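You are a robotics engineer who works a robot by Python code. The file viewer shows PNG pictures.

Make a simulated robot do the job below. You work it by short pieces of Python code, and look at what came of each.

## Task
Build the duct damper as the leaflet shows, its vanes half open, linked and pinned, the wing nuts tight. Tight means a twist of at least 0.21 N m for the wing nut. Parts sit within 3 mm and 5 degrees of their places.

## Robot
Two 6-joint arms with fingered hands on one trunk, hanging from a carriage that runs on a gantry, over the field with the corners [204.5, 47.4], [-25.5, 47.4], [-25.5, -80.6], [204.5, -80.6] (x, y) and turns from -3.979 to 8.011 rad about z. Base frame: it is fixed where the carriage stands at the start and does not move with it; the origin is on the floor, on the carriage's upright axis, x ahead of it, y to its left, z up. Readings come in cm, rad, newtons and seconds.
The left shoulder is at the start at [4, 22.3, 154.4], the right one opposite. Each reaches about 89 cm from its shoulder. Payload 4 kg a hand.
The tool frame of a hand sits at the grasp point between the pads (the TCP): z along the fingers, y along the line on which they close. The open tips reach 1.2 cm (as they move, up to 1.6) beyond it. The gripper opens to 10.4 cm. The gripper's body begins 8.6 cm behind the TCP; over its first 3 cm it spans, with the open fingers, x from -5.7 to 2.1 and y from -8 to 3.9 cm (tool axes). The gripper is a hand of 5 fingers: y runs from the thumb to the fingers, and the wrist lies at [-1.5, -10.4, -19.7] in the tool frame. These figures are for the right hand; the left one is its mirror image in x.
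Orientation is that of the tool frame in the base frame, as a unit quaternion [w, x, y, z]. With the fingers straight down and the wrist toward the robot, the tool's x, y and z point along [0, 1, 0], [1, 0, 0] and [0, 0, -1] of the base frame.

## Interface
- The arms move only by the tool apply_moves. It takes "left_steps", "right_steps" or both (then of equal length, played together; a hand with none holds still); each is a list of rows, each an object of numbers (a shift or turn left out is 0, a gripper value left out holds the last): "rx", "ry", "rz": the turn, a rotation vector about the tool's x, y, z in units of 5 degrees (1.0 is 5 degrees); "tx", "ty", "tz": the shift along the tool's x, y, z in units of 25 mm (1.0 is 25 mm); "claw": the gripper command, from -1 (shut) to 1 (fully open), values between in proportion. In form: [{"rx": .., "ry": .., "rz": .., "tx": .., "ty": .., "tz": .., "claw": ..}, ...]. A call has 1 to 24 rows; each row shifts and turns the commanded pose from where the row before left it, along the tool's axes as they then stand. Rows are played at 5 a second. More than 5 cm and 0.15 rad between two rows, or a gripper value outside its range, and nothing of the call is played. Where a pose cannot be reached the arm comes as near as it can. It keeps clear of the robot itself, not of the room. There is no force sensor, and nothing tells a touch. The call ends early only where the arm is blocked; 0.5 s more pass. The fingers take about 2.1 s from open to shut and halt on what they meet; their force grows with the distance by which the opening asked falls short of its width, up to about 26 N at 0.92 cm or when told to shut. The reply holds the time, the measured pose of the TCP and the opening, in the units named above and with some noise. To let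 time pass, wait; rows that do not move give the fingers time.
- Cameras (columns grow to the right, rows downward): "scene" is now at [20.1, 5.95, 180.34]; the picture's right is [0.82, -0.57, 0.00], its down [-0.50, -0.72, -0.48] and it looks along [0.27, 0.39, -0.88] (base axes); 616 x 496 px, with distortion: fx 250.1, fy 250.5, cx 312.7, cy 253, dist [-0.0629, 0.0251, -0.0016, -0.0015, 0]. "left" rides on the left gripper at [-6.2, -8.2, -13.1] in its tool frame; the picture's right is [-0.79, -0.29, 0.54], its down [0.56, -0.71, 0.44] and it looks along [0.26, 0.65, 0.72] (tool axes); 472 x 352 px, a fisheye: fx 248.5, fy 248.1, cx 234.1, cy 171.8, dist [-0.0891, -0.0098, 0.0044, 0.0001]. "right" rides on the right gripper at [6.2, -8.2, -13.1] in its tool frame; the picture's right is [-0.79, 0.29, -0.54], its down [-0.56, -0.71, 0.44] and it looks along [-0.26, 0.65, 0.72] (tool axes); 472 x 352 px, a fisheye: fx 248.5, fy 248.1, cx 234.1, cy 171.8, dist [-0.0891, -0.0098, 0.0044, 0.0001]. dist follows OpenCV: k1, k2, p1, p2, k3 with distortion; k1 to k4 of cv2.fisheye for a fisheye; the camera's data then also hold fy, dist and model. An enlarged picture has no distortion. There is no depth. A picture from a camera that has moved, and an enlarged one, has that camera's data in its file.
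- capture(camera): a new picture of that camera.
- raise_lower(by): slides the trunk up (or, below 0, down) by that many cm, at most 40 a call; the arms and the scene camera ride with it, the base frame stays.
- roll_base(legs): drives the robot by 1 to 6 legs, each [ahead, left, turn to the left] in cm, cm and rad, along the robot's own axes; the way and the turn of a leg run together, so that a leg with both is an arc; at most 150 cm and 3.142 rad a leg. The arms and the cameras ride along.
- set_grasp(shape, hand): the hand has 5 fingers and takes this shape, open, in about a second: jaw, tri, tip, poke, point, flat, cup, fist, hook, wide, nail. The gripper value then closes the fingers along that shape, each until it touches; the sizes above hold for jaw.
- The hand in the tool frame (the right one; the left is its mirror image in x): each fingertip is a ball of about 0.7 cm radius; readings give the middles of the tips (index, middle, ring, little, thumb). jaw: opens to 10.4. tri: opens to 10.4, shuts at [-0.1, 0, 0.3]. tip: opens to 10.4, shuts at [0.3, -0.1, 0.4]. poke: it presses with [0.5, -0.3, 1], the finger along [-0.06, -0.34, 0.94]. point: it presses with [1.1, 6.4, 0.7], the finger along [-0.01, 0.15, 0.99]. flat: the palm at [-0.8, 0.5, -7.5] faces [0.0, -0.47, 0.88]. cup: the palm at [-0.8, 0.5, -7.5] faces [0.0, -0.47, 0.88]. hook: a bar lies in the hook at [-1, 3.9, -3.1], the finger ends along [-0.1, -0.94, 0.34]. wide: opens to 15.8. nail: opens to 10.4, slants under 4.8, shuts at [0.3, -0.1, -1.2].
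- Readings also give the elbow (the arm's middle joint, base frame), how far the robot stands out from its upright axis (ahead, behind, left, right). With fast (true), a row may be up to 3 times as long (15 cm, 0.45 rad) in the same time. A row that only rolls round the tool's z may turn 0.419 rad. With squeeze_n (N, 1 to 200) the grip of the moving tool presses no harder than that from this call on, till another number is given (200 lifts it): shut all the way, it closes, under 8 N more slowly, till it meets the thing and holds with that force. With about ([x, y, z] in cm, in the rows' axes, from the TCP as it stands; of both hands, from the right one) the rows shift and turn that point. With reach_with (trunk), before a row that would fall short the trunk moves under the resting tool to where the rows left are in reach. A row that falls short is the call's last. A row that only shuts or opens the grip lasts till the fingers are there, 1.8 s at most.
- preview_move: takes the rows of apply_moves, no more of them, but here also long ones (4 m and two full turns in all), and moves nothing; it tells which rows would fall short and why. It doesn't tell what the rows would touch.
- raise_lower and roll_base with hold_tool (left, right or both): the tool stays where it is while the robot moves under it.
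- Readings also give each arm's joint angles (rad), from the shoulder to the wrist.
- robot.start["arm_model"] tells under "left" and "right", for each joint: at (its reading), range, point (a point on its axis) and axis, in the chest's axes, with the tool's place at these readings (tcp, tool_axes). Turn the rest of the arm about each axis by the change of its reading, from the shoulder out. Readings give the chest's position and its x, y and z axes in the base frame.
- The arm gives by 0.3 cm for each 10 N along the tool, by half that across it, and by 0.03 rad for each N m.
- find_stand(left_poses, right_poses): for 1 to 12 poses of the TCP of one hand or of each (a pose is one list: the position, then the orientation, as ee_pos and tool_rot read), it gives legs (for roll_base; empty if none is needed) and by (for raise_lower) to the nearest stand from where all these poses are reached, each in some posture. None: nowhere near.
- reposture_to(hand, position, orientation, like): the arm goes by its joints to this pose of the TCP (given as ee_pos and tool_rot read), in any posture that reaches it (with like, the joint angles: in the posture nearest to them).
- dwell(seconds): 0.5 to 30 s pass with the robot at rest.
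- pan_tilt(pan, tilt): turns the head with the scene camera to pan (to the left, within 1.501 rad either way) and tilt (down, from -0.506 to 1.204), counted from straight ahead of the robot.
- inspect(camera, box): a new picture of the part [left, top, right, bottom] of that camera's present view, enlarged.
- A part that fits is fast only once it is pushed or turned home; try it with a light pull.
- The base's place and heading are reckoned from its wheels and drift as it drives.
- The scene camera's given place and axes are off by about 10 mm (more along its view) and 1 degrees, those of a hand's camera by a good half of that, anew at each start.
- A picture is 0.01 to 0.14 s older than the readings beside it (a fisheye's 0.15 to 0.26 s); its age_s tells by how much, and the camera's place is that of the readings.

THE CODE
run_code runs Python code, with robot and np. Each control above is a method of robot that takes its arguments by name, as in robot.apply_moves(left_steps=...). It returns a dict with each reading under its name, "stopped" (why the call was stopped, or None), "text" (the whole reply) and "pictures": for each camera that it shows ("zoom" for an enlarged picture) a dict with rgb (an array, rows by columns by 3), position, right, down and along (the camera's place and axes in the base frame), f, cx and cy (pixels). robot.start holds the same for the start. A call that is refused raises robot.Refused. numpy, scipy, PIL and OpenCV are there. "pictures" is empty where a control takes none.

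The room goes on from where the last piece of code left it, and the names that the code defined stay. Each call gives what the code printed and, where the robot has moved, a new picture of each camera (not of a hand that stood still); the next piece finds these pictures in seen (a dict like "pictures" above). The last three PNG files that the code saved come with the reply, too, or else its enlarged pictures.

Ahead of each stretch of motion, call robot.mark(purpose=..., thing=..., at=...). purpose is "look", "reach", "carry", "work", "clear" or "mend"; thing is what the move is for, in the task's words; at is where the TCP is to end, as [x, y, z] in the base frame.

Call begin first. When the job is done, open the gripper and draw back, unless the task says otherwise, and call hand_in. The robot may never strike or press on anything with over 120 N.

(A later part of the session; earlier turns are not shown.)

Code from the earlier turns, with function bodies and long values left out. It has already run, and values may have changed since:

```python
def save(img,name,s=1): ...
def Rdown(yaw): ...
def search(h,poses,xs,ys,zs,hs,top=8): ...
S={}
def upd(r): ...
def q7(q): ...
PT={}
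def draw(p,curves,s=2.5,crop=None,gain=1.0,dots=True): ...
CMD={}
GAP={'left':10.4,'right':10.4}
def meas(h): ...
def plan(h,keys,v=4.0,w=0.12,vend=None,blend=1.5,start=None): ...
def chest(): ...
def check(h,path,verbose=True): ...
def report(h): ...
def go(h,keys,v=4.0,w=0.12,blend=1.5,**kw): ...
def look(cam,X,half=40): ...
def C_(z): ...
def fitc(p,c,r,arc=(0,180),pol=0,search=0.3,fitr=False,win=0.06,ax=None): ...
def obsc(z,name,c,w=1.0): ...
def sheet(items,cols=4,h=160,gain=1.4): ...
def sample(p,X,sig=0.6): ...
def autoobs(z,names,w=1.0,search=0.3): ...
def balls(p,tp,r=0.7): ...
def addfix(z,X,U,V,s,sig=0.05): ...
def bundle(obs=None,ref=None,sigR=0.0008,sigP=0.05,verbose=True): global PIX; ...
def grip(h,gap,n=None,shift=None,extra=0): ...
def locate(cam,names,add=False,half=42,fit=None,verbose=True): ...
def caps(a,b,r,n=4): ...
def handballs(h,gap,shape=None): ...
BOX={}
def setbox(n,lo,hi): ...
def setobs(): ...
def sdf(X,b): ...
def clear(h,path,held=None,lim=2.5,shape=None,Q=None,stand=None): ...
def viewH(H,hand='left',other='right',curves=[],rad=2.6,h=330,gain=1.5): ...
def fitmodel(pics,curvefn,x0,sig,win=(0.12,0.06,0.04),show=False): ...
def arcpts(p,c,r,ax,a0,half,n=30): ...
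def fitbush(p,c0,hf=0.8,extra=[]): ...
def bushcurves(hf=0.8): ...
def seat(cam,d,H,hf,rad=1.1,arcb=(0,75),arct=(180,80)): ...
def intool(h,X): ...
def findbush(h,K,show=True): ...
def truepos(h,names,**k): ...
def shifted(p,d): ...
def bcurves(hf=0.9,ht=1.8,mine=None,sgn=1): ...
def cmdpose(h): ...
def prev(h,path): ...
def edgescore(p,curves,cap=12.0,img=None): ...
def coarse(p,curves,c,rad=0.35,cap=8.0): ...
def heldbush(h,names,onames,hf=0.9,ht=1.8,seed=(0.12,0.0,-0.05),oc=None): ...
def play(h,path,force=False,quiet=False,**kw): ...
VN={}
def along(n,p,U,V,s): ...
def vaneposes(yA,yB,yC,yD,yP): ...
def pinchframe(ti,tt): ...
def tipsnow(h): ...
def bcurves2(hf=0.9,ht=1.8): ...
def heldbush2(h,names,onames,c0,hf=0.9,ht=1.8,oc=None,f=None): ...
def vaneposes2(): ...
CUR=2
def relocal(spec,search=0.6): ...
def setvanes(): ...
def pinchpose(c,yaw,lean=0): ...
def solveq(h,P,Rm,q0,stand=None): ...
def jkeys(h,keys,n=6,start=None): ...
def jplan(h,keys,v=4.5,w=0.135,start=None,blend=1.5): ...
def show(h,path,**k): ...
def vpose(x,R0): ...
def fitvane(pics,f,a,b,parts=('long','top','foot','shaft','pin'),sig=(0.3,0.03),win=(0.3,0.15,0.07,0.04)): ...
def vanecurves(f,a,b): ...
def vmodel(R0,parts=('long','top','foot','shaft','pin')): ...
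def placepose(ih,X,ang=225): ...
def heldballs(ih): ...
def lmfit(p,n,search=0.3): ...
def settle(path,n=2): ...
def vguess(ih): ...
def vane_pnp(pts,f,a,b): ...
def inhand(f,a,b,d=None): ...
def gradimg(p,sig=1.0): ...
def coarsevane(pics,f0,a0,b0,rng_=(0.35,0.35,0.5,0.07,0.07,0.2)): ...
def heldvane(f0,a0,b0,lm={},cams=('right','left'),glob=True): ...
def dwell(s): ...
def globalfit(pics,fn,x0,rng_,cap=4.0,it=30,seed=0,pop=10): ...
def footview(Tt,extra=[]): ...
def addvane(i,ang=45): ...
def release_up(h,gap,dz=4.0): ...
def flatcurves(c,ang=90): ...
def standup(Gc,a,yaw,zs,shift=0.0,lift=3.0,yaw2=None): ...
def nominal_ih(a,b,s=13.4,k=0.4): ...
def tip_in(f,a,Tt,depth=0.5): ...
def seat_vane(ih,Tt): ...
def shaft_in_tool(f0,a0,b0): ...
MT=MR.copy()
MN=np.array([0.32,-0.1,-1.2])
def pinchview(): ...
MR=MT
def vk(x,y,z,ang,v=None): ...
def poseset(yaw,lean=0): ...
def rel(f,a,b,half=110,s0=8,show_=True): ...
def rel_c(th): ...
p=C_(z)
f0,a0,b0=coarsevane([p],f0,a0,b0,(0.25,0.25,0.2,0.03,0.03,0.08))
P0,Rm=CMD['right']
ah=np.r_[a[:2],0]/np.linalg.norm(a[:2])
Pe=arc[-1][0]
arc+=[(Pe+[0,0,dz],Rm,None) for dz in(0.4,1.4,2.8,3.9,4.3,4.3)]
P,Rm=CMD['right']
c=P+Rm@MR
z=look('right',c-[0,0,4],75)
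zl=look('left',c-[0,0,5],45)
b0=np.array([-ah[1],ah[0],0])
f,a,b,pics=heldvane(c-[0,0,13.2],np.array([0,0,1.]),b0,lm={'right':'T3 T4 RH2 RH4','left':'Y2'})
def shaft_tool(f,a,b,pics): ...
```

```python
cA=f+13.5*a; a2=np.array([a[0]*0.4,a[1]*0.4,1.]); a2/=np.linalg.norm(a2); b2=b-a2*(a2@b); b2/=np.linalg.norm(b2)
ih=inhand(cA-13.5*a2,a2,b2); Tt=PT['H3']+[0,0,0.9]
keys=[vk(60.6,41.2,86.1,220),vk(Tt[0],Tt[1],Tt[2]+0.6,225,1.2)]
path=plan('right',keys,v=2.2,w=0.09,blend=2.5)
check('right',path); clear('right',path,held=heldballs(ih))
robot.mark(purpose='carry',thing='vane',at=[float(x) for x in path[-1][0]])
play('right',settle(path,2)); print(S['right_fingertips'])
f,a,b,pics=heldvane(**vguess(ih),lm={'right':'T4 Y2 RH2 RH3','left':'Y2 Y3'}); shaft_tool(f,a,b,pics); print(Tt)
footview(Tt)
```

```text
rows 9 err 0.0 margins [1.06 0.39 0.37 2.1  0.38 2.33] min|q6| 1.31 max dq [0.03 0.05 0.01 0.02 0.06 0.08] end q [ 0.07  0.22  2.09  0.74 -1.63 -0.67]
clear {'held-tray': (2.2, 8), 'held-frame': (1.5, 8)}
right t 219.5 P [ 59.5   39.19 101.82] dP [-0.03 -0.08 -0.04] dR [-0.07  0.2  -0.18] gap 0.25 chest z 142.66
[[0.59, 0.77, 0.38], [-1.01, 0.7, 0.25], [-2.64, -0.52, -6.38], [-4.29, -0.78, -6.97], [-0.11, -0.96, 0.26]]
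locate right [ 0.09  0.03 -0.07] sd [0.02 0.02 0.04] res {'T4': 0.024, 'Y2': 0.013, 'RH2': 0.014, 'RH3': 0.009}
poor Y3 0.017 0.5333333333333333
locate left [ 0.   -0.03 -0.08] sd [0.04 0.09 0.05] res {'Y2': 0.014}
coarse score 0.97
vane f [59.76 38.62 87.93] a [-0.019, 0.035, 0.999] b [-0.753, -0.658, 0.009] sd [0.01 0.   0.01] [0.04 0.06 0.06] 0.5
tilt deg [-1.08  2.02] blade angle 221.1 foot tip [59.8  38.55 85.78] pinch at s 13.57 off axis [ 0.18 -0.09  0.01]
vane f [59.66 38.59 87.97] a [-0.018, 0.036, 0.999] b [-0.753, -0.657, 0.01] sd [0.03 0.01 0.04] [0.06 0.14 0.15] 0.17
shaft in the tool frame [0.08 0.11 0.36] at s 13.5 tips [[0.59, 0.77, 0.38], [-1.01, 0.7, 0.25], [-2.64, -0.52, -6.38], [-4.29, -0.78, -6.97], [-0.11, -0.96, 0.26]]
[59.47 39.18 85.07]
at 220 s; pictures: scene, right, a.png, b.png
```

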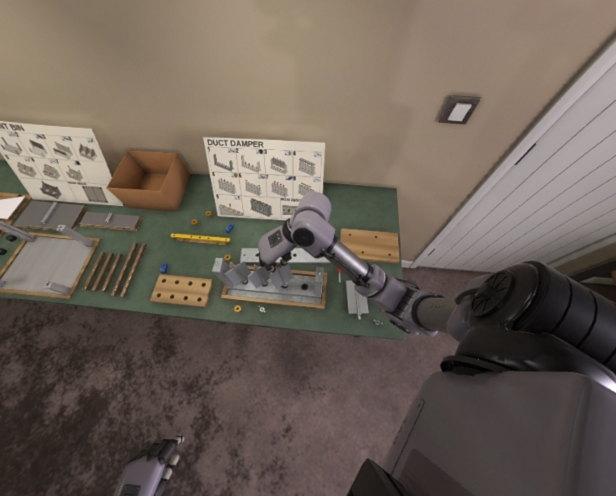

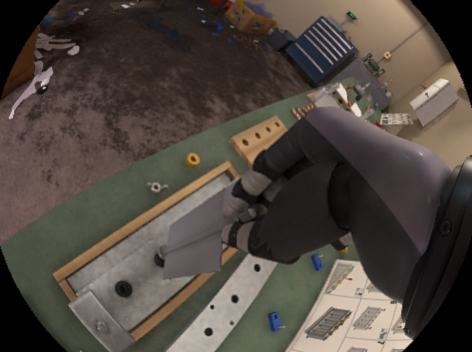

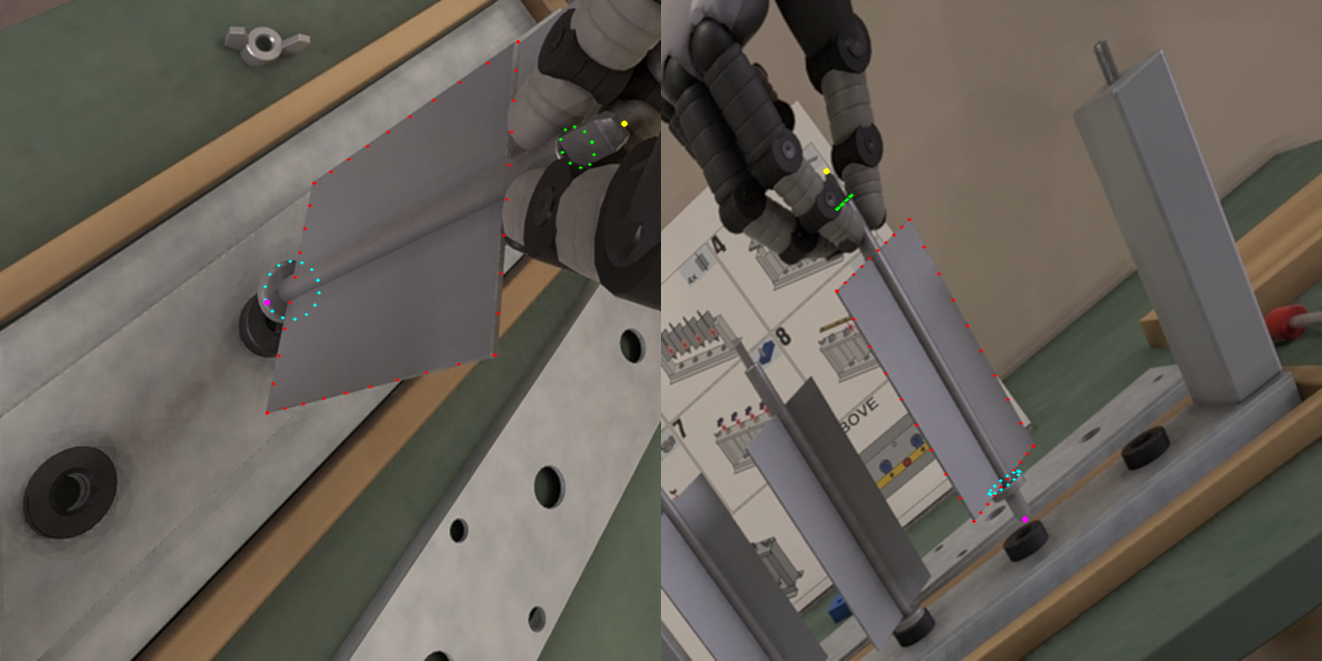

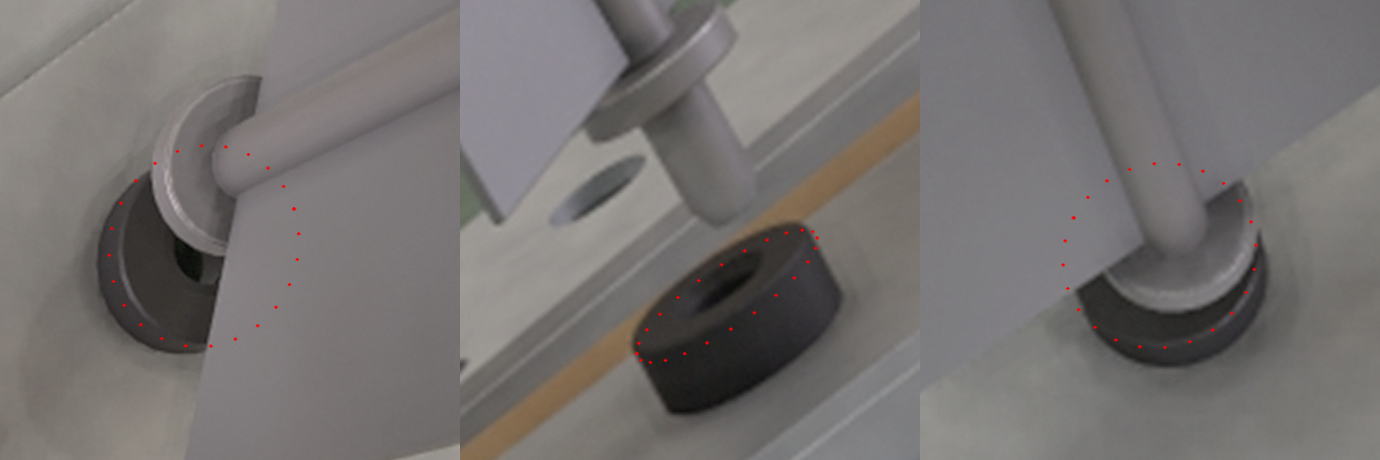

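```python
ft0=f-2.15*a; dwell(0.5)
f,a,b,pics=heldvane(f,a,b,lm={'right':'T4 Y2 RH2 RH3','left':'Y2'},glob=False); shaft_tool(f,a,b,pics)
if np.linalg.norm(f-2.15*a-ft0)<0.15:
    path,sh=tip_in(f,a,Tt,0.45); robot.mark(purpose='carry',thing='vane',at=[float(x) for x in path[-1][0]])
    play('right',path); print(S['right_fingertips'])
    f,a,b,pics=heldvane(f+sh,a,b,lm={'right':'T4 Y2 RH2 RH3','left':'Y2'},glob=False); footview(Tt)
```

```text
locate right [ 0.11  0.03 -0.07] sd [0.02 0.02 0.04] res {'T4': 0.019, 'Y2': 0.011, 'RH2': 0.011, 'RH3': 0.005}
locate left [ 0.   -0.03 -0.08] sd [0.04 0.09 0.05] res {'Y2': 0.013}
vane f [59.7  38.71 87.92] a [-0.011, 0.029, 1.0] b [-0.756, -0.655, 0.01] sd [0.01 0.01 0.01] [0.04 0.06 0.07] 0.53
tilt deg [-0.65  1.65] blade angle 220.9 foot tip [59.72 38.65 85.78] pinch at s 13.58 off axis [ 0.14 -0.09  0.  ]
vane f [59.36 38.74 87.49] a [-0.011, 0.03, 0.999] b [-0.733, -0.68, 0.012] sd [0.03 0.01 0.04] [0.07 0.15 0.18] 0.19
shaft in the tool frame [-0.09  0.27  0.36] at s 13.99 tips [[0.59, 0.77, 0.38], [-1.01, 0.7, 0.25], [-2.64, -0.52, -6.38], [-4.29, -0.78, -6.97], [-0.11, -0.96, 0.26]]
right t 222.3 P [ 59.23  39.74 100.77] dP [-0.05 -0.06  0.06] dR [-0.07  0.2  -0.18] gap 0.25 chest z 142.66
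[[0.59, 0.77, 0.38], [-1.01, 0.7, 0.25], [-2.64, -0.52, -6.38], [-4.29, -0.78, -6.97], [-0.11, -0.96, 0.26]]
locate right [ 0.08  0.07 -0.01] sd [0.02 0.02 0.04] res {'T4': 0.012, 'Y2': 0.013, 'RH2': 0.01, 'RH3': 0.007}
locate left [ 0.01 -0.03 -0.07] sd [0.04 0.09 0.05] res {'Y2': 0.012}
vane f [59.5  39.39 86.72] a [-0.021, 0.022, 1.0] b [-0.749, -0.663, -0.001] sd [0.01 0.01 0.01] [0.04 0.05 0.07] 0.3
tilt deg [-1.19  1.24] blade angle 221.5 foot tip [59.54 39.35 84.58] pinch at s 13.62 off axis [ 0.23 -0.14  0.01]
at 222 s; pictures: scene, right, a.png, b.png
```

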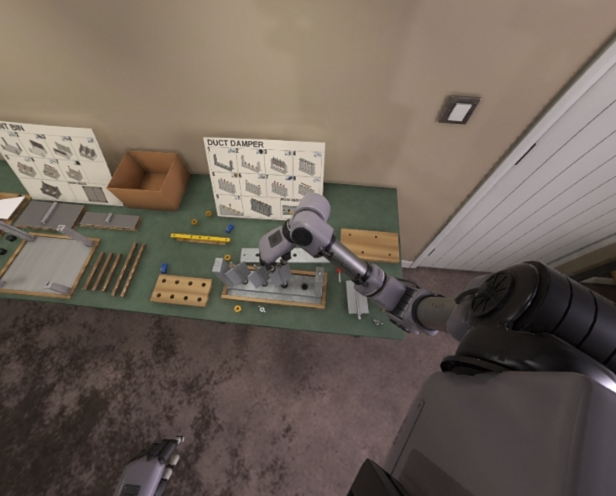

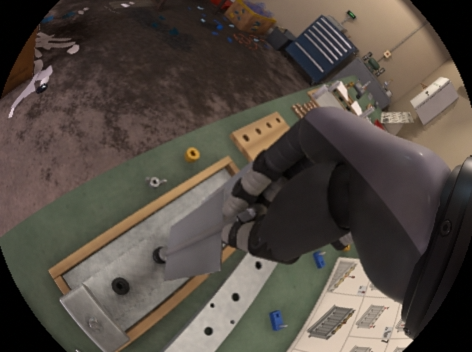

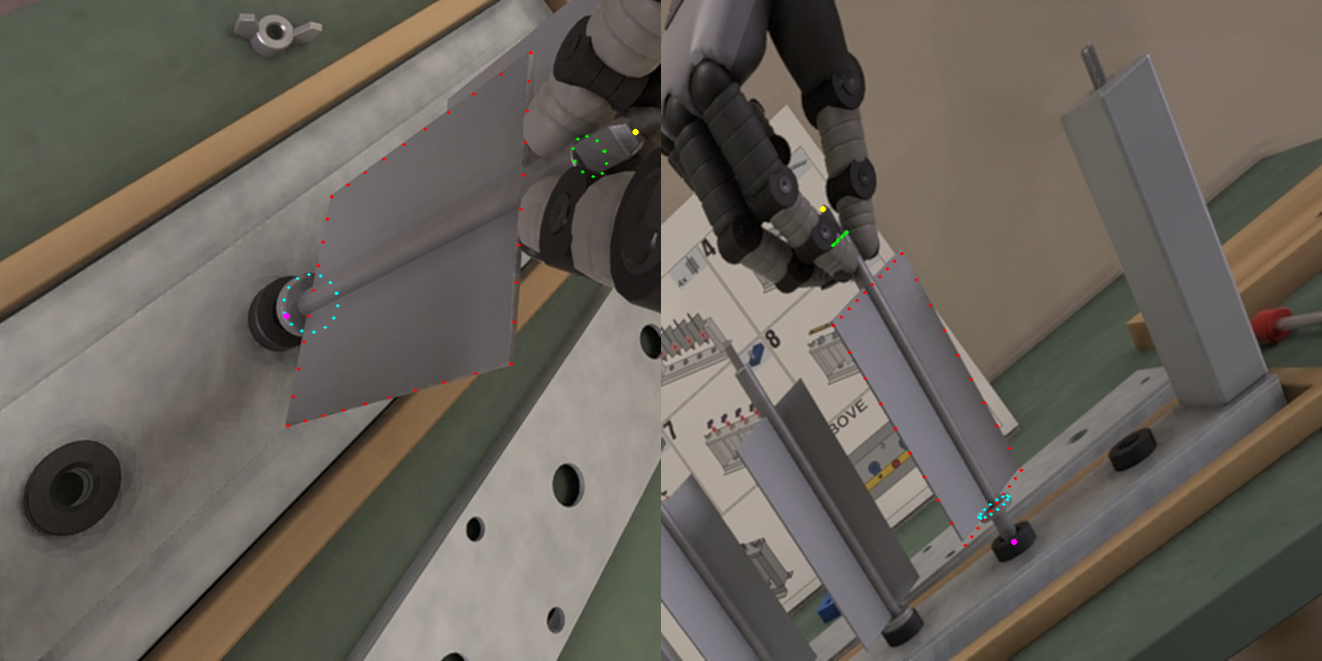

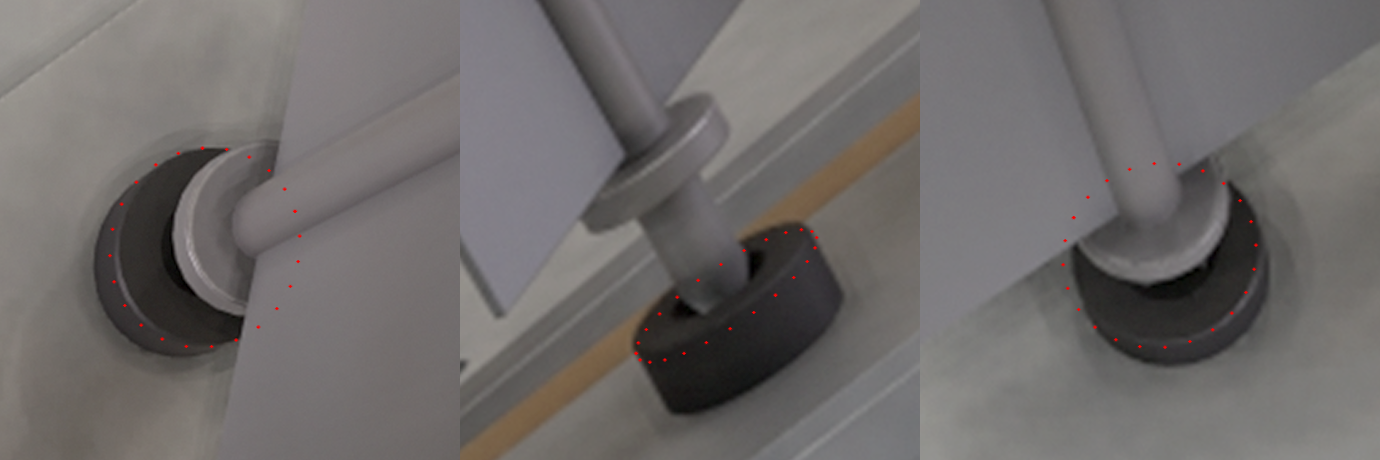

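```python
ih=inhand(f,a,b); robot.mark(purpose='carry',thing='vane',at=[float(x) for x in placepose(ih,Tt-[0,0,1.75],225)[0]])
seat_vane(ih,Tt); print(S['right_fingertips'])
f,a,b,pics=heldvane(**vguess(ih),lm={'right':'T4 Y2 RH2 RH3','left':'Y2'},glob=False)
```

```text
right t 223.8 P [59.6  39.18 99.38] dP [ 0.06 -0.11 -0.08] dR [ 0.11 -0.21 -0.21] gap 0.25 chest z 142.66
[[0.59, 0.77, 0.38], [-1.01, 0.7, 0.25], [-2.64, -0.52, -6.38], [-4.29, -0.78, -6.97], [-0.11, -0.96, 0.26]]
locate right [-0.06 -0.02  0.18] sd [0.02 0.02 0.04] res {'T4': 0.018, 'Y2': 0.051, 'RH2': 0.002, 'RH3': 0.028}
locate left [-0.02 -0.04 -0.09] sd [0.04 0.09 0.05] res {'Y2': 0.015}
vane f [59.49 39.17 85.73] a [-0.002, -0.005, 1.0] b [-0.713, -0.701, -0.005] sd [0.01 0.01 0.01] [0.04 0.05 0.06] 0.36
tilt deg [-0.09 -0.28] blade angle 224.5 foot tip [59.49 39.18 83.58] pinch at s 13.36 off axis [ 0.24 -0.05  0.  ]
at 224 s; pictures: scene, right, b.png, a.png
```

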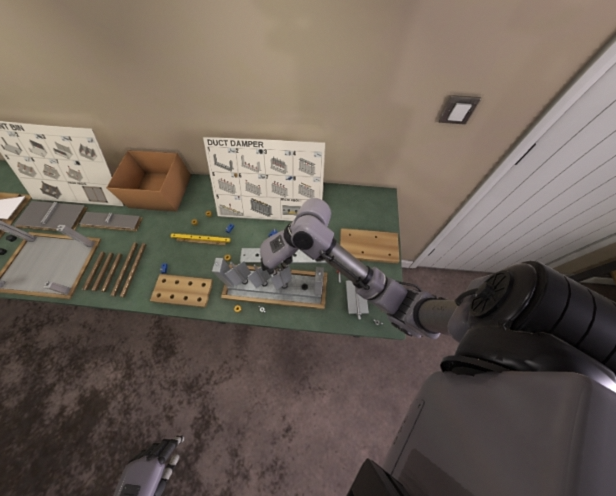

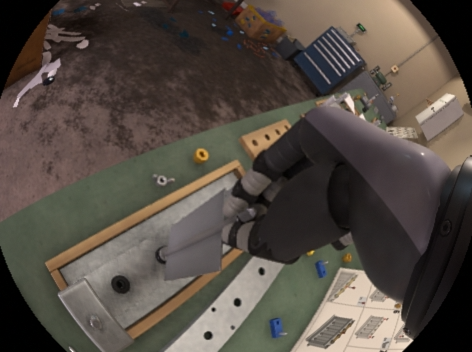

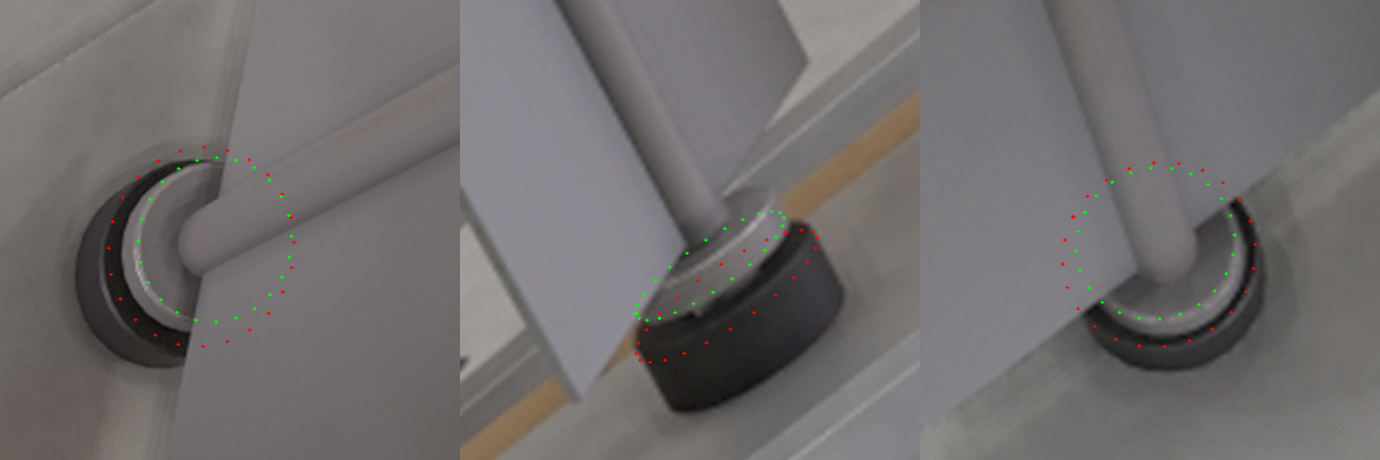

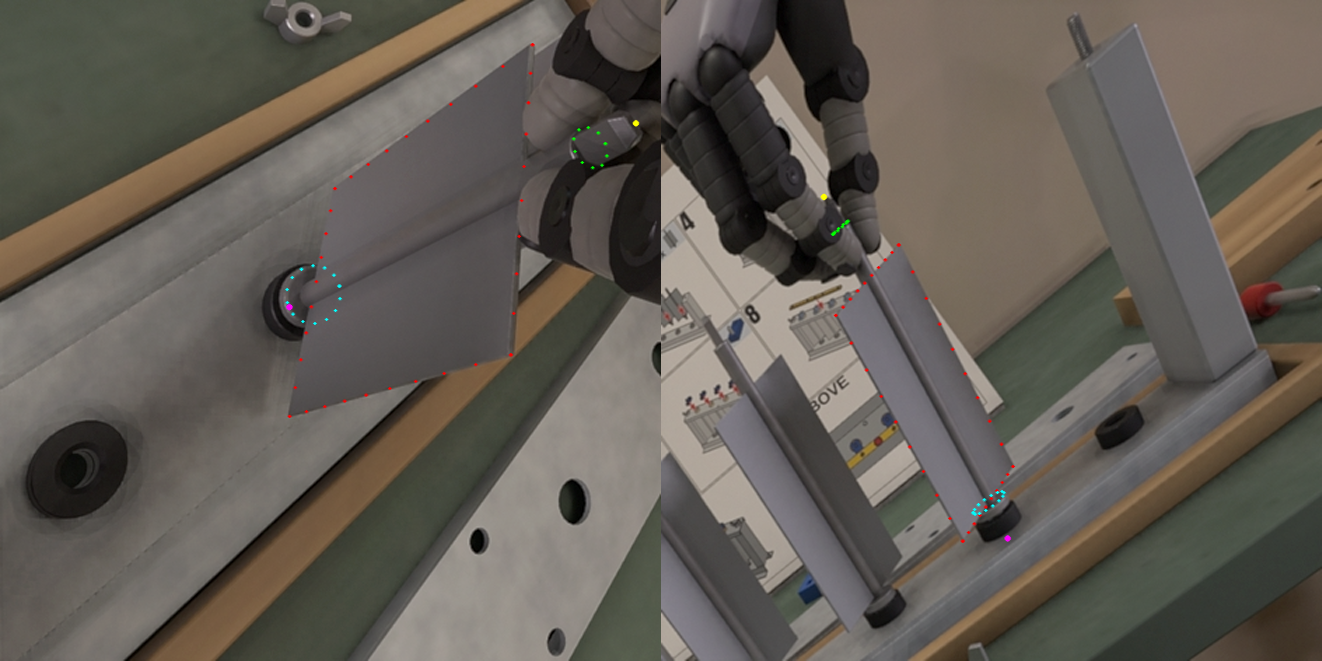

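```python
addvane(3)
def dset(y0=187,y1=174):
    return [pinchpose([84.1,45.5,84],y0),pinchpose([84.3,57,86],181),pinchpose([84.3,57,89],y1),pinchpose([84.4,50,95],y1),pinchpose([84.5,42,98],y1),pinchpose([84.5,42,101],y1),pinchpose([77,47,101.5],190),pinchpose([68,47,101.5],215),pinchpose([66.5,39.2,101.5],217),pinchpose([66.5,39.2,98.8],217),pinchpose([66.5,39.2,103],217)]
C,Hc=chest()
search('right',dset(),[C[0]],[C[1]],[142.6,145,147,149,151,153,155],[150],top=7)
print(VN['D']); print(PT['B1'],PT['B2'],PT['B3'],PT['B4'],BOX['rack'])
zs=look('scene',[84,45,82.5],40); save(zs['rgb'],'a.png')
```

```text
(np.float64(86.87), np.float64(-2.11), 155, 150) 0.27 [0.3 0.4 0.3 0.3 0.3 0.3 0.5 0.7 0.5 0.4 0.5]
(np.float64(86.87), np.float64(-2.11), 153, 150) 0.25 [0.3 0.4 0.3 0.3 0.3 0.2 0.5 0.7 0.5 0.5 0.5]
(np.float64(86.87), np.float64(-2.11), 151, 150) 0.18 [0.3 0.4 0.3 0.3 0.3 0.2 0.4 0.6 0.5 0.5 0.4]
(np.float64(86.87), np.float64(-2.11), 149, 150) 0.09 [0.3 0.3 0.3 0.2 0.2 0.1 0.4 0.6 0.4 0.5 0.4]
(np.float64(86.87), np.float64(-2.11), 147, 150) -2.63 [ 0.3  0.3  0.3  0.2  0.1 -2.6  0.3  0.5  0.4  0.4  0.3]
(np.float64(86.87), np.float64(-2.11), 145, 150) -3.3 [ 0.3  0.3  0.2  0.1 -2.  -3.3 -0.1  0.5  0.3  0.4  0.3]
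(np.float64(86.87), np.float64(-2.11), 142.6, 150) -6.72 [ 0.3  0.3  0.2 -1.3 -2.4 -6.  -6.7  0.4  0.3  0.3  0.2]
{'f': array([85.64, 32.2 , 82.79]), 't': array([84.24, 43.99, 82.46]), 'a': array([-0.12,  0.99, -0.03]), 'b': array([0.99, 0.12, 0.  ])}
[81.5  61.69 83.93] [91.49 61.66 83.94] [86.48 54.66 83.92] [96.49 54.66 83.93] (array([88.9 , 58.25, 83.  ]), array([[1., 0., 0.],
       [0., 1., 0.],
       [0., 0., 1.]]), array([11.4 ,  6.25,  1.  ]))
at 224 s; pictures: a.png
```

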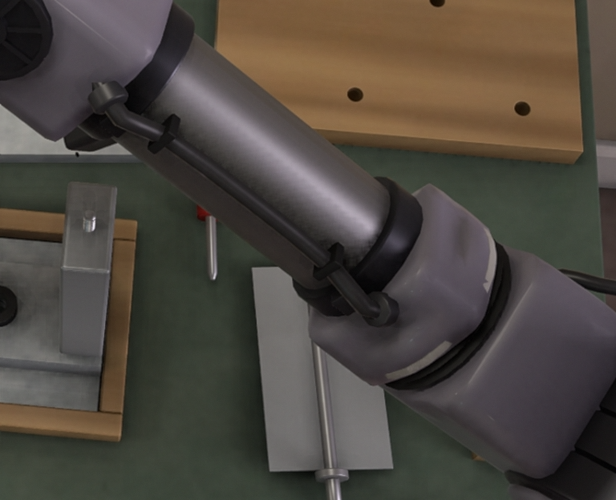

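```python
P,Rm=CMD['right']; P=P+[0,0,-0.12]
robot.mark(purpose='clear',thing='vane',at=[float(P[0]),float(P[1]),float(P[2]+10.5)])
play('right',[(P,Rm,None),(P,Rm,2.8),(P,Rm,None),(P,Rm,None)])
print(S['right_fingertips'])
def trunk(by):
    z0=chest()[0][2]; r=upd(robot.raise_lower(by=by))
    for h in('left','right'): CMD[h]=(CMD[h][0]+[0,0,by],CMD[h][1])
    print(r['stopped'],'chest',chest()[0],[meas(h)[0]-CMD[h][0] for h in('left','right')])
if S['right_finger_gap']>2: trunk(10.5)
```

```text
right t 225.7 P [59.6  39.27 99.24] dP [ 0.06 -0.02 -0.1 ] dR [ 0.27 -0.17 -0.21] gap 2.74 chest z 142.66
[[0.64, 2.1, 0.4], [-0.97, 2.09, 0.35], [-2.54, -0.69, -5.58], [-4.13, -1.03, -6.16], [0.01, -2.18, 0.25]]
None chest [ 86.73  -2.04 153.05] [array([ 0.03, -0.15,  0.03]), array([-0.03, -0.1 , -0.13])]
at 228 s; pictures: scene, right, left
```

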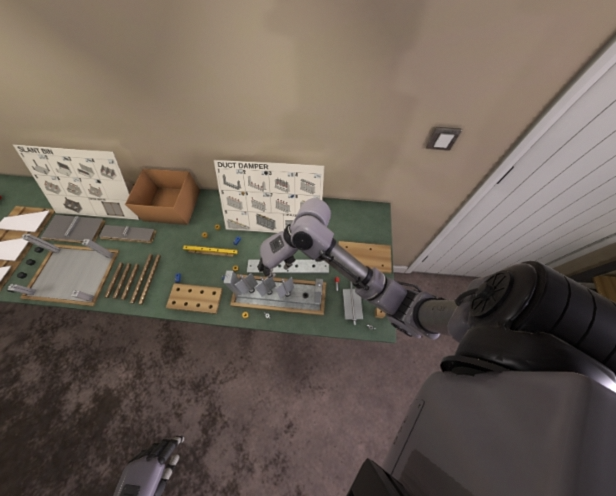

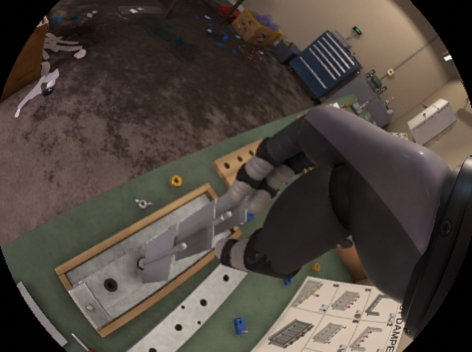

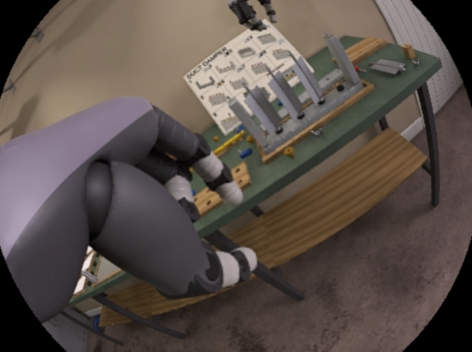

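```python
upd(robot.set_grasp(shape='nail',hand='right')); GAP['right']=10.4; MR=MN
v=VN['D']; c=v['f']+13.3*v['a']; yawD=np.degrees(np.arctan2(v['a'][1],v['a'][0]))+90
cD=np.r_[c[:2],82.75]; P,Rm=pinchpose(cD+[0,0,2.3],yawD)
path=plan('right',[(np.array([76,45,106]),Rdown(210),5.0),(P+[-1,0.5,6],Rm,1.9),(P,Rm,1.9,2.0)],v=4.5)
check('right',path); clear('right',path)
robot.mark(purpose='reach',thing='vane',at=[float(x) for x in P])
play('right',settle(path,2))
f,a,b,s,o=rel(v['f'],v['a'],-v['b'],95,8)
```

```text
rows 15 err 0.0 margins [0.58 0.45 0.4  1.62 0.47 2.14] min|q6| 0.47 max dq [0.12 0.17 0.08 0.11 0.17 0.1 ] end q [-0.46  0.47  1.49  1.09 -0.47 -0.86]
clear {'fingers-bench': (0.9, 14), 'thumb-bench': (0.8, 14)}
right t 232.5 P [83.8  45.55 83.87] dP [-0.18 -0.18  0.02] dR [ 0.17 -0.04  0.02] gap 1.9 chest z 153.06
vane f [85.76 32.16 82.8 ] a [-0.115, 0.993, -0.03] b [-0.993, -0.116, -0.007] sd [0.01 0.01 0.02] [0.17 0.13 0.08] 0.18
pinch at s 13.11 pinch centre off axis: world [-0.36  0.04  2.66] along b 0.33 along n 2.67 cmd-meas [ 0.18  0.18 -0.02]
at 233 s; pictures: scene, right, b.png
```

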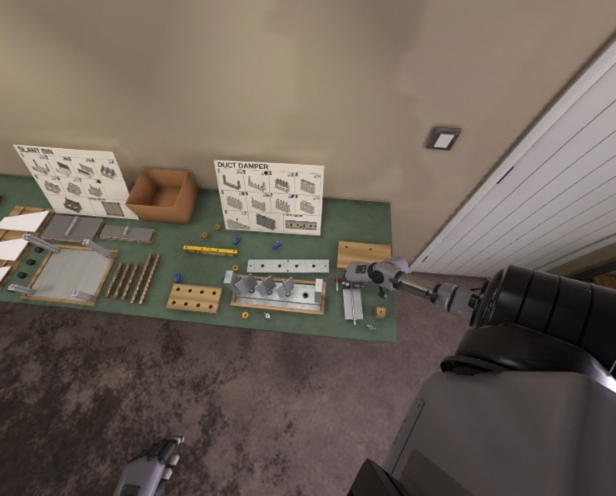

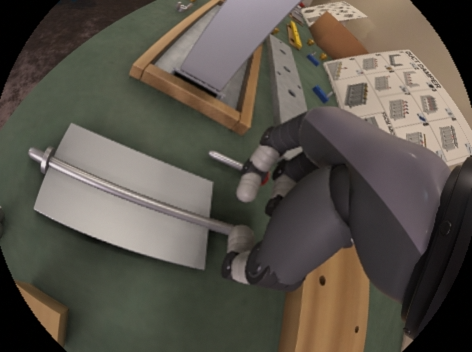

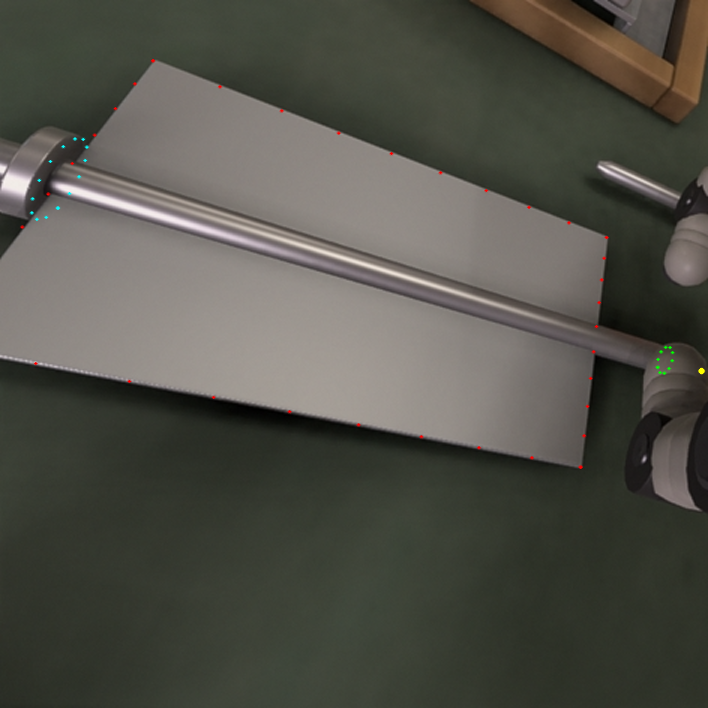

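```python
P,Rm=CMD['right']; ah=a*[1,1,0]/np.linalg.norm(a[:2]); bh=np.array([-ah[1],ah[0],0])
Pg=P+[0,0,-2.2]+0.08*ah-0.25*bh
robot.mark(purpose='reach',thing='vane',at=[float(x) for x in Pg])
play('right',[(P+(Pg-P)*t,Rm,None) for t in(0.3,0.7,0.93,1)]+[(Pg,Rm,0),(Pg,Rm,None)],squeeze_n=5)
print(S['right_fingertips']); f,a,b,s,o=rel(f,a,b,95,8); pinchview()
z=look('scene',[88,53,84],22); p=C_(z); save(draw(p,[np.array([[x,52,83.95] for x in range(78,100)]),np.array([[x,52,81.95] for x in range(78,100)])],1.5),'c.png')
```

```text
right t 235.2 P [84.17 45.78 81.54] dP [-0.05 -0.06 -0.11] dR [ 0.17 -0.04  0.02] gap 0.33 chest z 153.06
[[0.6, 0.67, -1.26], [-1.02, -0.35, -5.38], [-2.66, -0.69, -6.23], [-4.3, -0.94, -6.71], [0.02, -1.08, -1.2]]
vane f [85.59 32.11 82.94] a [-0.092, 0.996, -0.019] b [-0.995, -0.092, -0.045] sd [0.02 0.02 0.02] [0.22 0.21 0.15] 0.24
pinch at s 13.4 pinch centre off axis: world [-0.1  -0.01  0.05] along b 0.1 along n 0.06 cmd-meas [0.05 0.06 0.11]
at 235 s; pictures: scene, right, b.png, a.png, c.png
```

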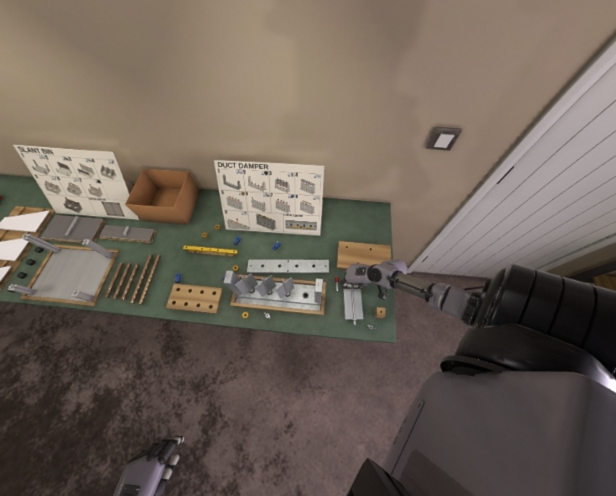

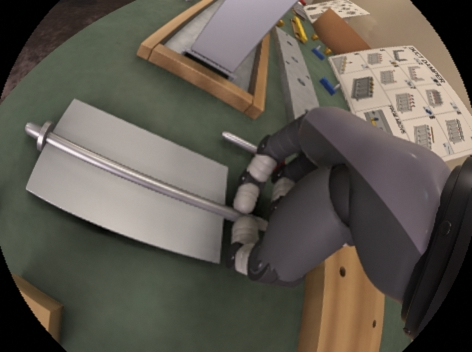

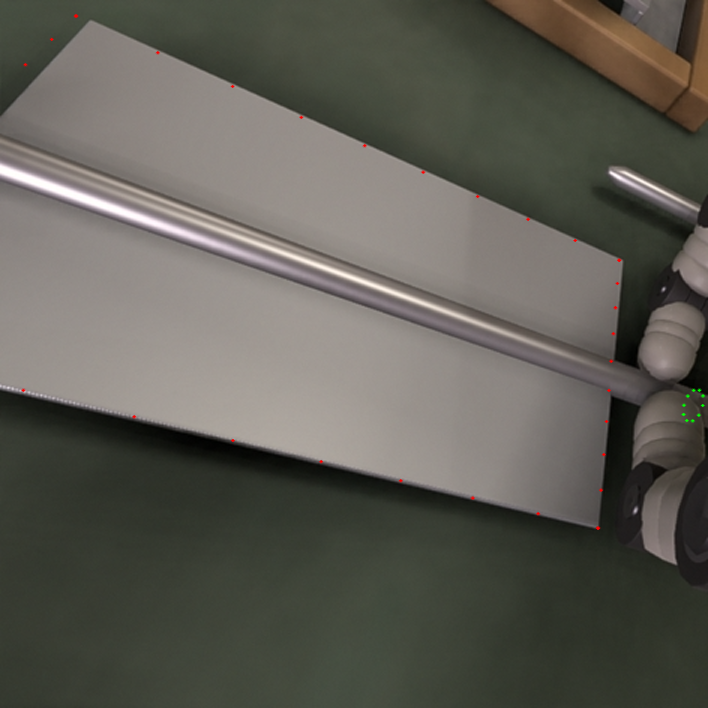

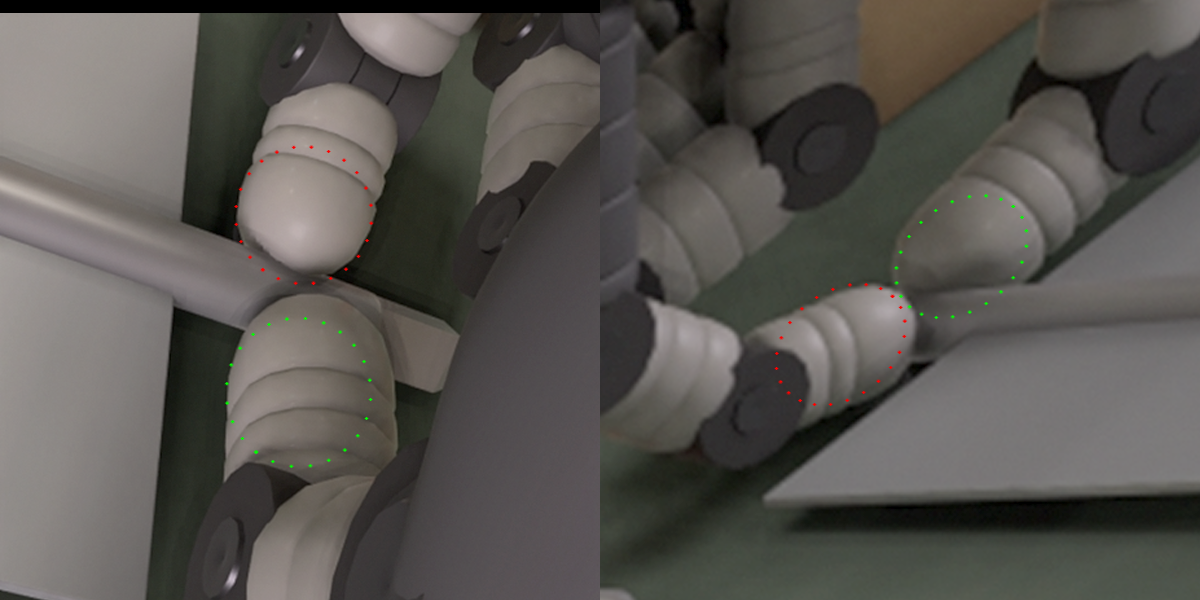

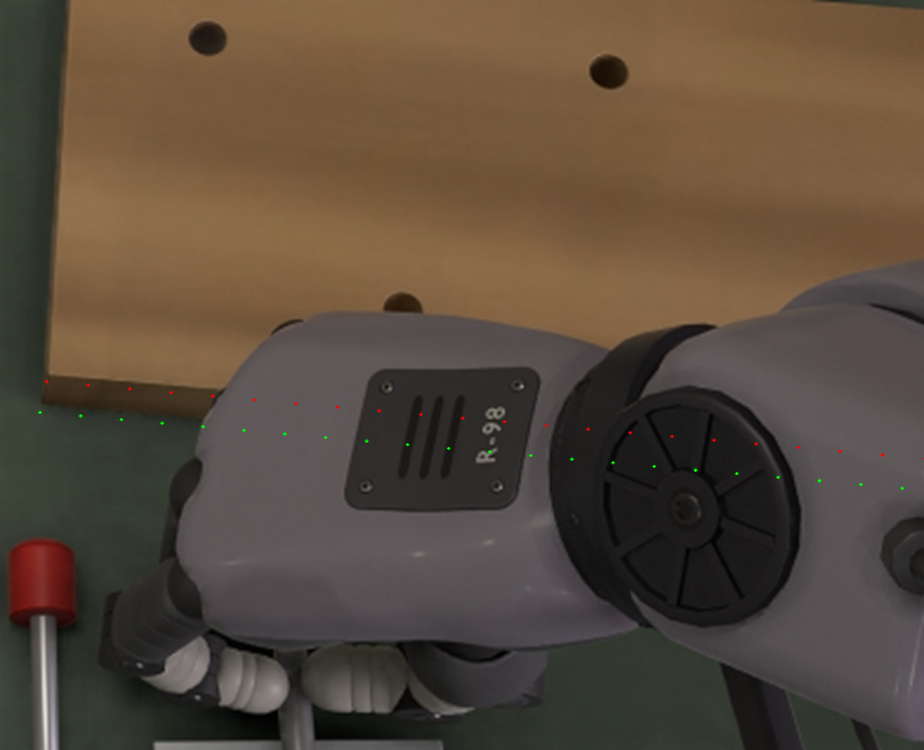

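```python
P,Rm=CMD['right']; c0=P+Rm@MR; c1=np.array([84.9,57.4,85.9]); print(c0)
def pk(x,y,z,yw,v): return (*pinchpose([x,y,z],yw),None,v)
keys=[pk(c0[0],c0[1],c0[2]+1.2,yawD,0.7),pk(c0[0]+0.1,c0[1]+1.5,86.3,yawD-1,1.1),pk(84.85,56.6,86.45,183,2.2),pk(*c1,182.5,0.5)]
path=plan('right',keys,blend=1.5); check('right',path); clear('right',path)
robot.mark(purpose='carry',thing='vane',at=[float(x) for x in path[-1][0]])
play('right',settle(path,1)); print(S['right_fingertips'])
P,Rm=meas('right'); c=P+Rm@MR-[0,0,0.5]; t=np.radians(11); a0=np.array([np.cos(t)*np.cos(np.radians(92.5)),np.cos(t)*np.sin(np.radians(92.5)),np.sin(t)]); b0=np.array([-0.999,-0.044,0]); f0=c-13.25*a0
p=C_(look('right',f0+8*a0,100)); f0,a0,b0=coarsevane([p],f0,a0,b0,(0.25,0.25,0.3,0.04,0.05,0.08))
f,a,b,s,o=rel(f0,a0,b0,95,8)
```

```text
[84.31 45.51 82.85]
rows 12 err 0.02 margins [0.69 0.63 1.02 1.4  1.46 1.91] min|q6| 0.47 max dq [0.05 0.03 0.07 0.07 0.02 0.06] end q [-0.23  0.64  1.16  1.47 -0.55 -1.1 ]
clear {'fingers-bench': (-1.0, 0), 'fingers-rack': (-0.4, 11), 'thumb-bench': (-1.0, 0), 'thumb-rack': (-0.4, 11)}
right t 238.1 P [84.76 57.72 84.66] dP [-0.07 -0.01 -0.04] dR [-0.13  0.21 -0.2 ] gap 0.23 chest z 153.05
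[[0.6, 0.67, -1.26], [-0.9, -0.24, -5.71], [-2.69, -0.53, -6.32], [-4.38, -0.81, -6.87], [0.02, -1.04, -1.34]]
coarse score 0.97
vane f [85.16 44.32 82.76] a [-0.016, 0.983, 0.185] b [-1.0, -0.016, -0.002] sd [0.01 0.01 0.01] [0.18 0.16 0.1 ] 0.15
pinch at s 13.42 pinch centre off axis: world [-0.12 -0.12  0.62] along b 0.12 along n 0.63 cmd-meas [0.07 0.01 0.04]
at 238 s; pictures: scene, right, b.png
```

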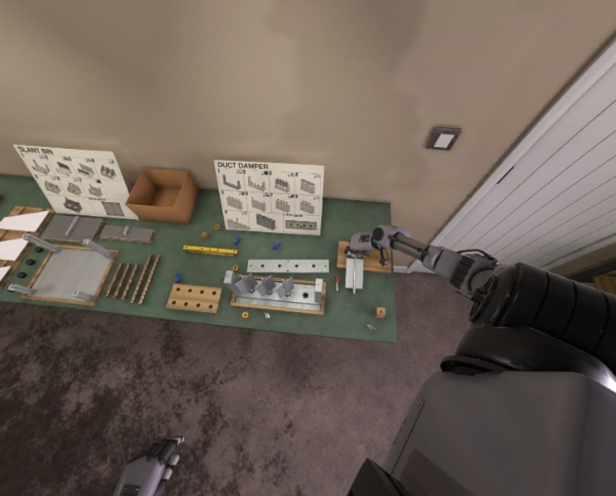

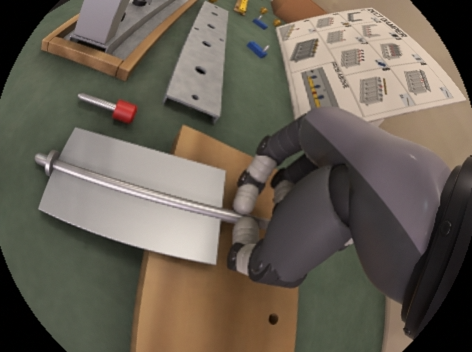

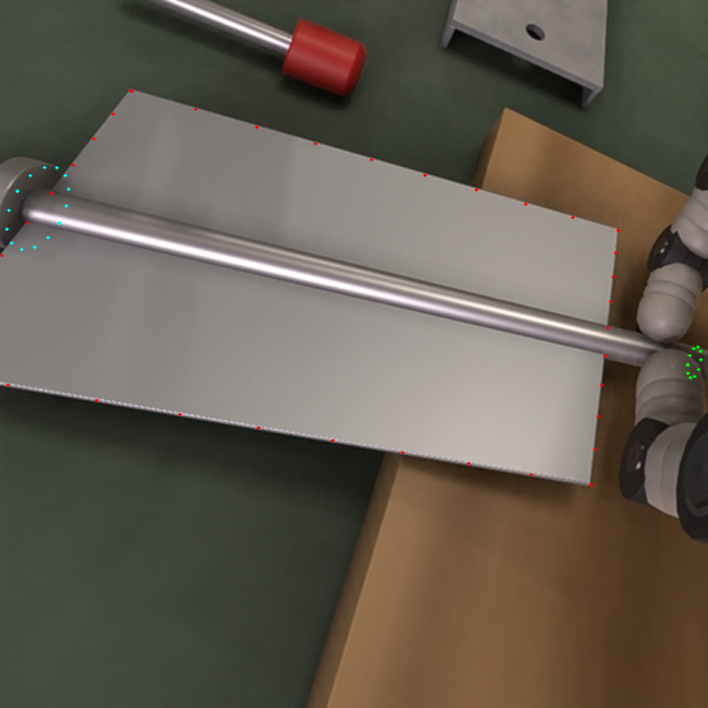

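```python
P,Rm=CMD['right']; yawD=np.degrees(np.arctan2(a[1],a[0]))+90-2
robot.mark(purpose='reach',thing='vane',at=[84.8,57.6,85.6])
play('right',[(P,Rm,2.4),(P,Rm,None),(P+[0,0,0.9],Rm,None),(P+[0,0,2.3],Rm,None),(P+[0,0,3.0],Rm,None)])
upd(robot.set_grasp(shape='tri',hand='right')); MR=MT; GAP['right']=10.4
f,a,b,s,o=rel(f,a,b,85,8)
```

```text
right t 240.6 P [84.85 57.77 87.61] dP [ 0.02  0.04 -0.09] dR [-0.06  0.12 -0.2 ] gap 2.4 chest z 153.05
vane f [85.17 44.27 82.96] a [-0.016, 0.984, 0.177] b [-1.0, -0.017, -0.002] sd [0.01 0.   0.02] [0.16 0.11 0.06] 0.18
pinch at s 13.76 pinch centre off axis: world [-0.13 -0.34  1.85] along b 0.13 along n 1.88 cmd-meas [-0.02 -0.05  0.1 ]
at 243 s; pictures: scene, right, b.png
```

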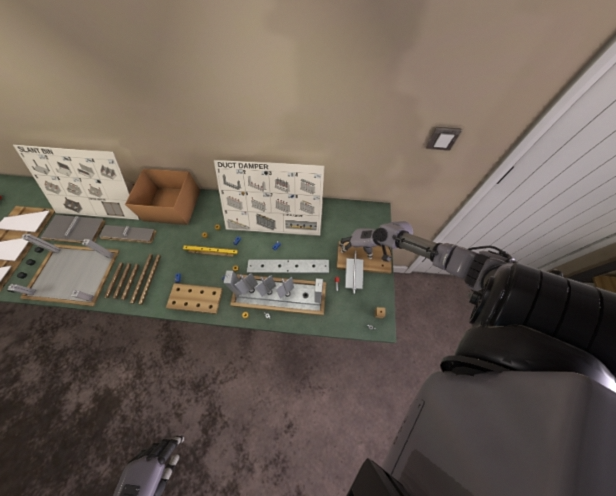

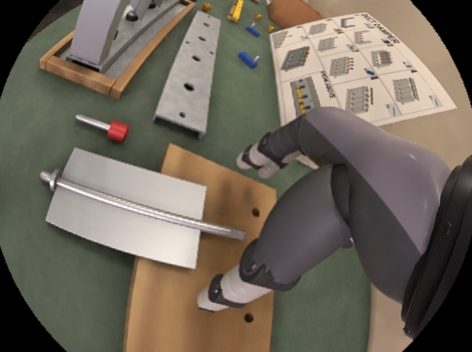

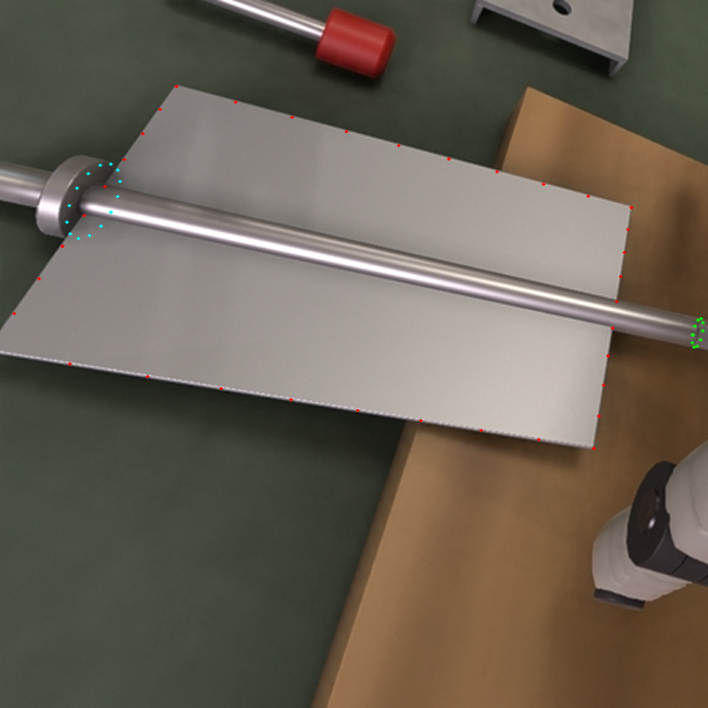

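```python
P,Rm=CMD['right']; c0=P+Rm@MR; cg=c0-o+(13.05-s)*a+0.08*b
Pg,Rg=pinchpose(cg,yawD)
path=plan('right',[(P+(Pg-P)*0.1,None,3.4),(Pg,Rg,1.7,0.7)],blend=1.0)
robot.mark(purpose='reach',thing='vane',at=[float(x) for x in Pg])
play('right',settle(path,2),squeeze_n=12); print(S['right_fingertips'])
f,a,b,s,o=rel(f,a,b,95,8); f,a,b,s,o=rel(f,a,b,80,9)
```

```text
right t 249.0 P [84.83 57.14 85.76] dP [-0.08 -0.22  0.04] dR [0.11 0.01 0.11] gap 1.81 chest z 153.06
[[0.6, 1.01, 0.21], [-0.98, 1.25, 0.21], [-2.52, -0.66, -6.01], [-4.22, -0.97, -6.48], [-0.01, -0.75, -0.02]]
vane f [85.1  44.25 83.01] a [-0.022, 0.984, 0.175] b [-1.0, -0.022, -0.003] sd [0.01 0.01 0.02] [0.16 0.11 0.06] 0.16
pinch at s 12.82 pinch centre off axis: world [-0.04 -0.03  0.15] along b 0.04 along n 0.15 cmd-meas [ 0.08  0.22 -0.04]
vane f [85.08 44.25 82.98] a [-0.02, 0.984, 0.178] b [-1.0, -0.02, -0.004] sd [0.01 0.02 0.03] [0.2  0.37 0.15] 0.1
pinch at s 12.82 pinch centre off axis: world [-0.05 -0.03  0.14] along b 0.05 along n 0.14 cmd-meas [ 0.08  0.22 -0.04]
at 249 s; pictures: scene, right, b.png
```

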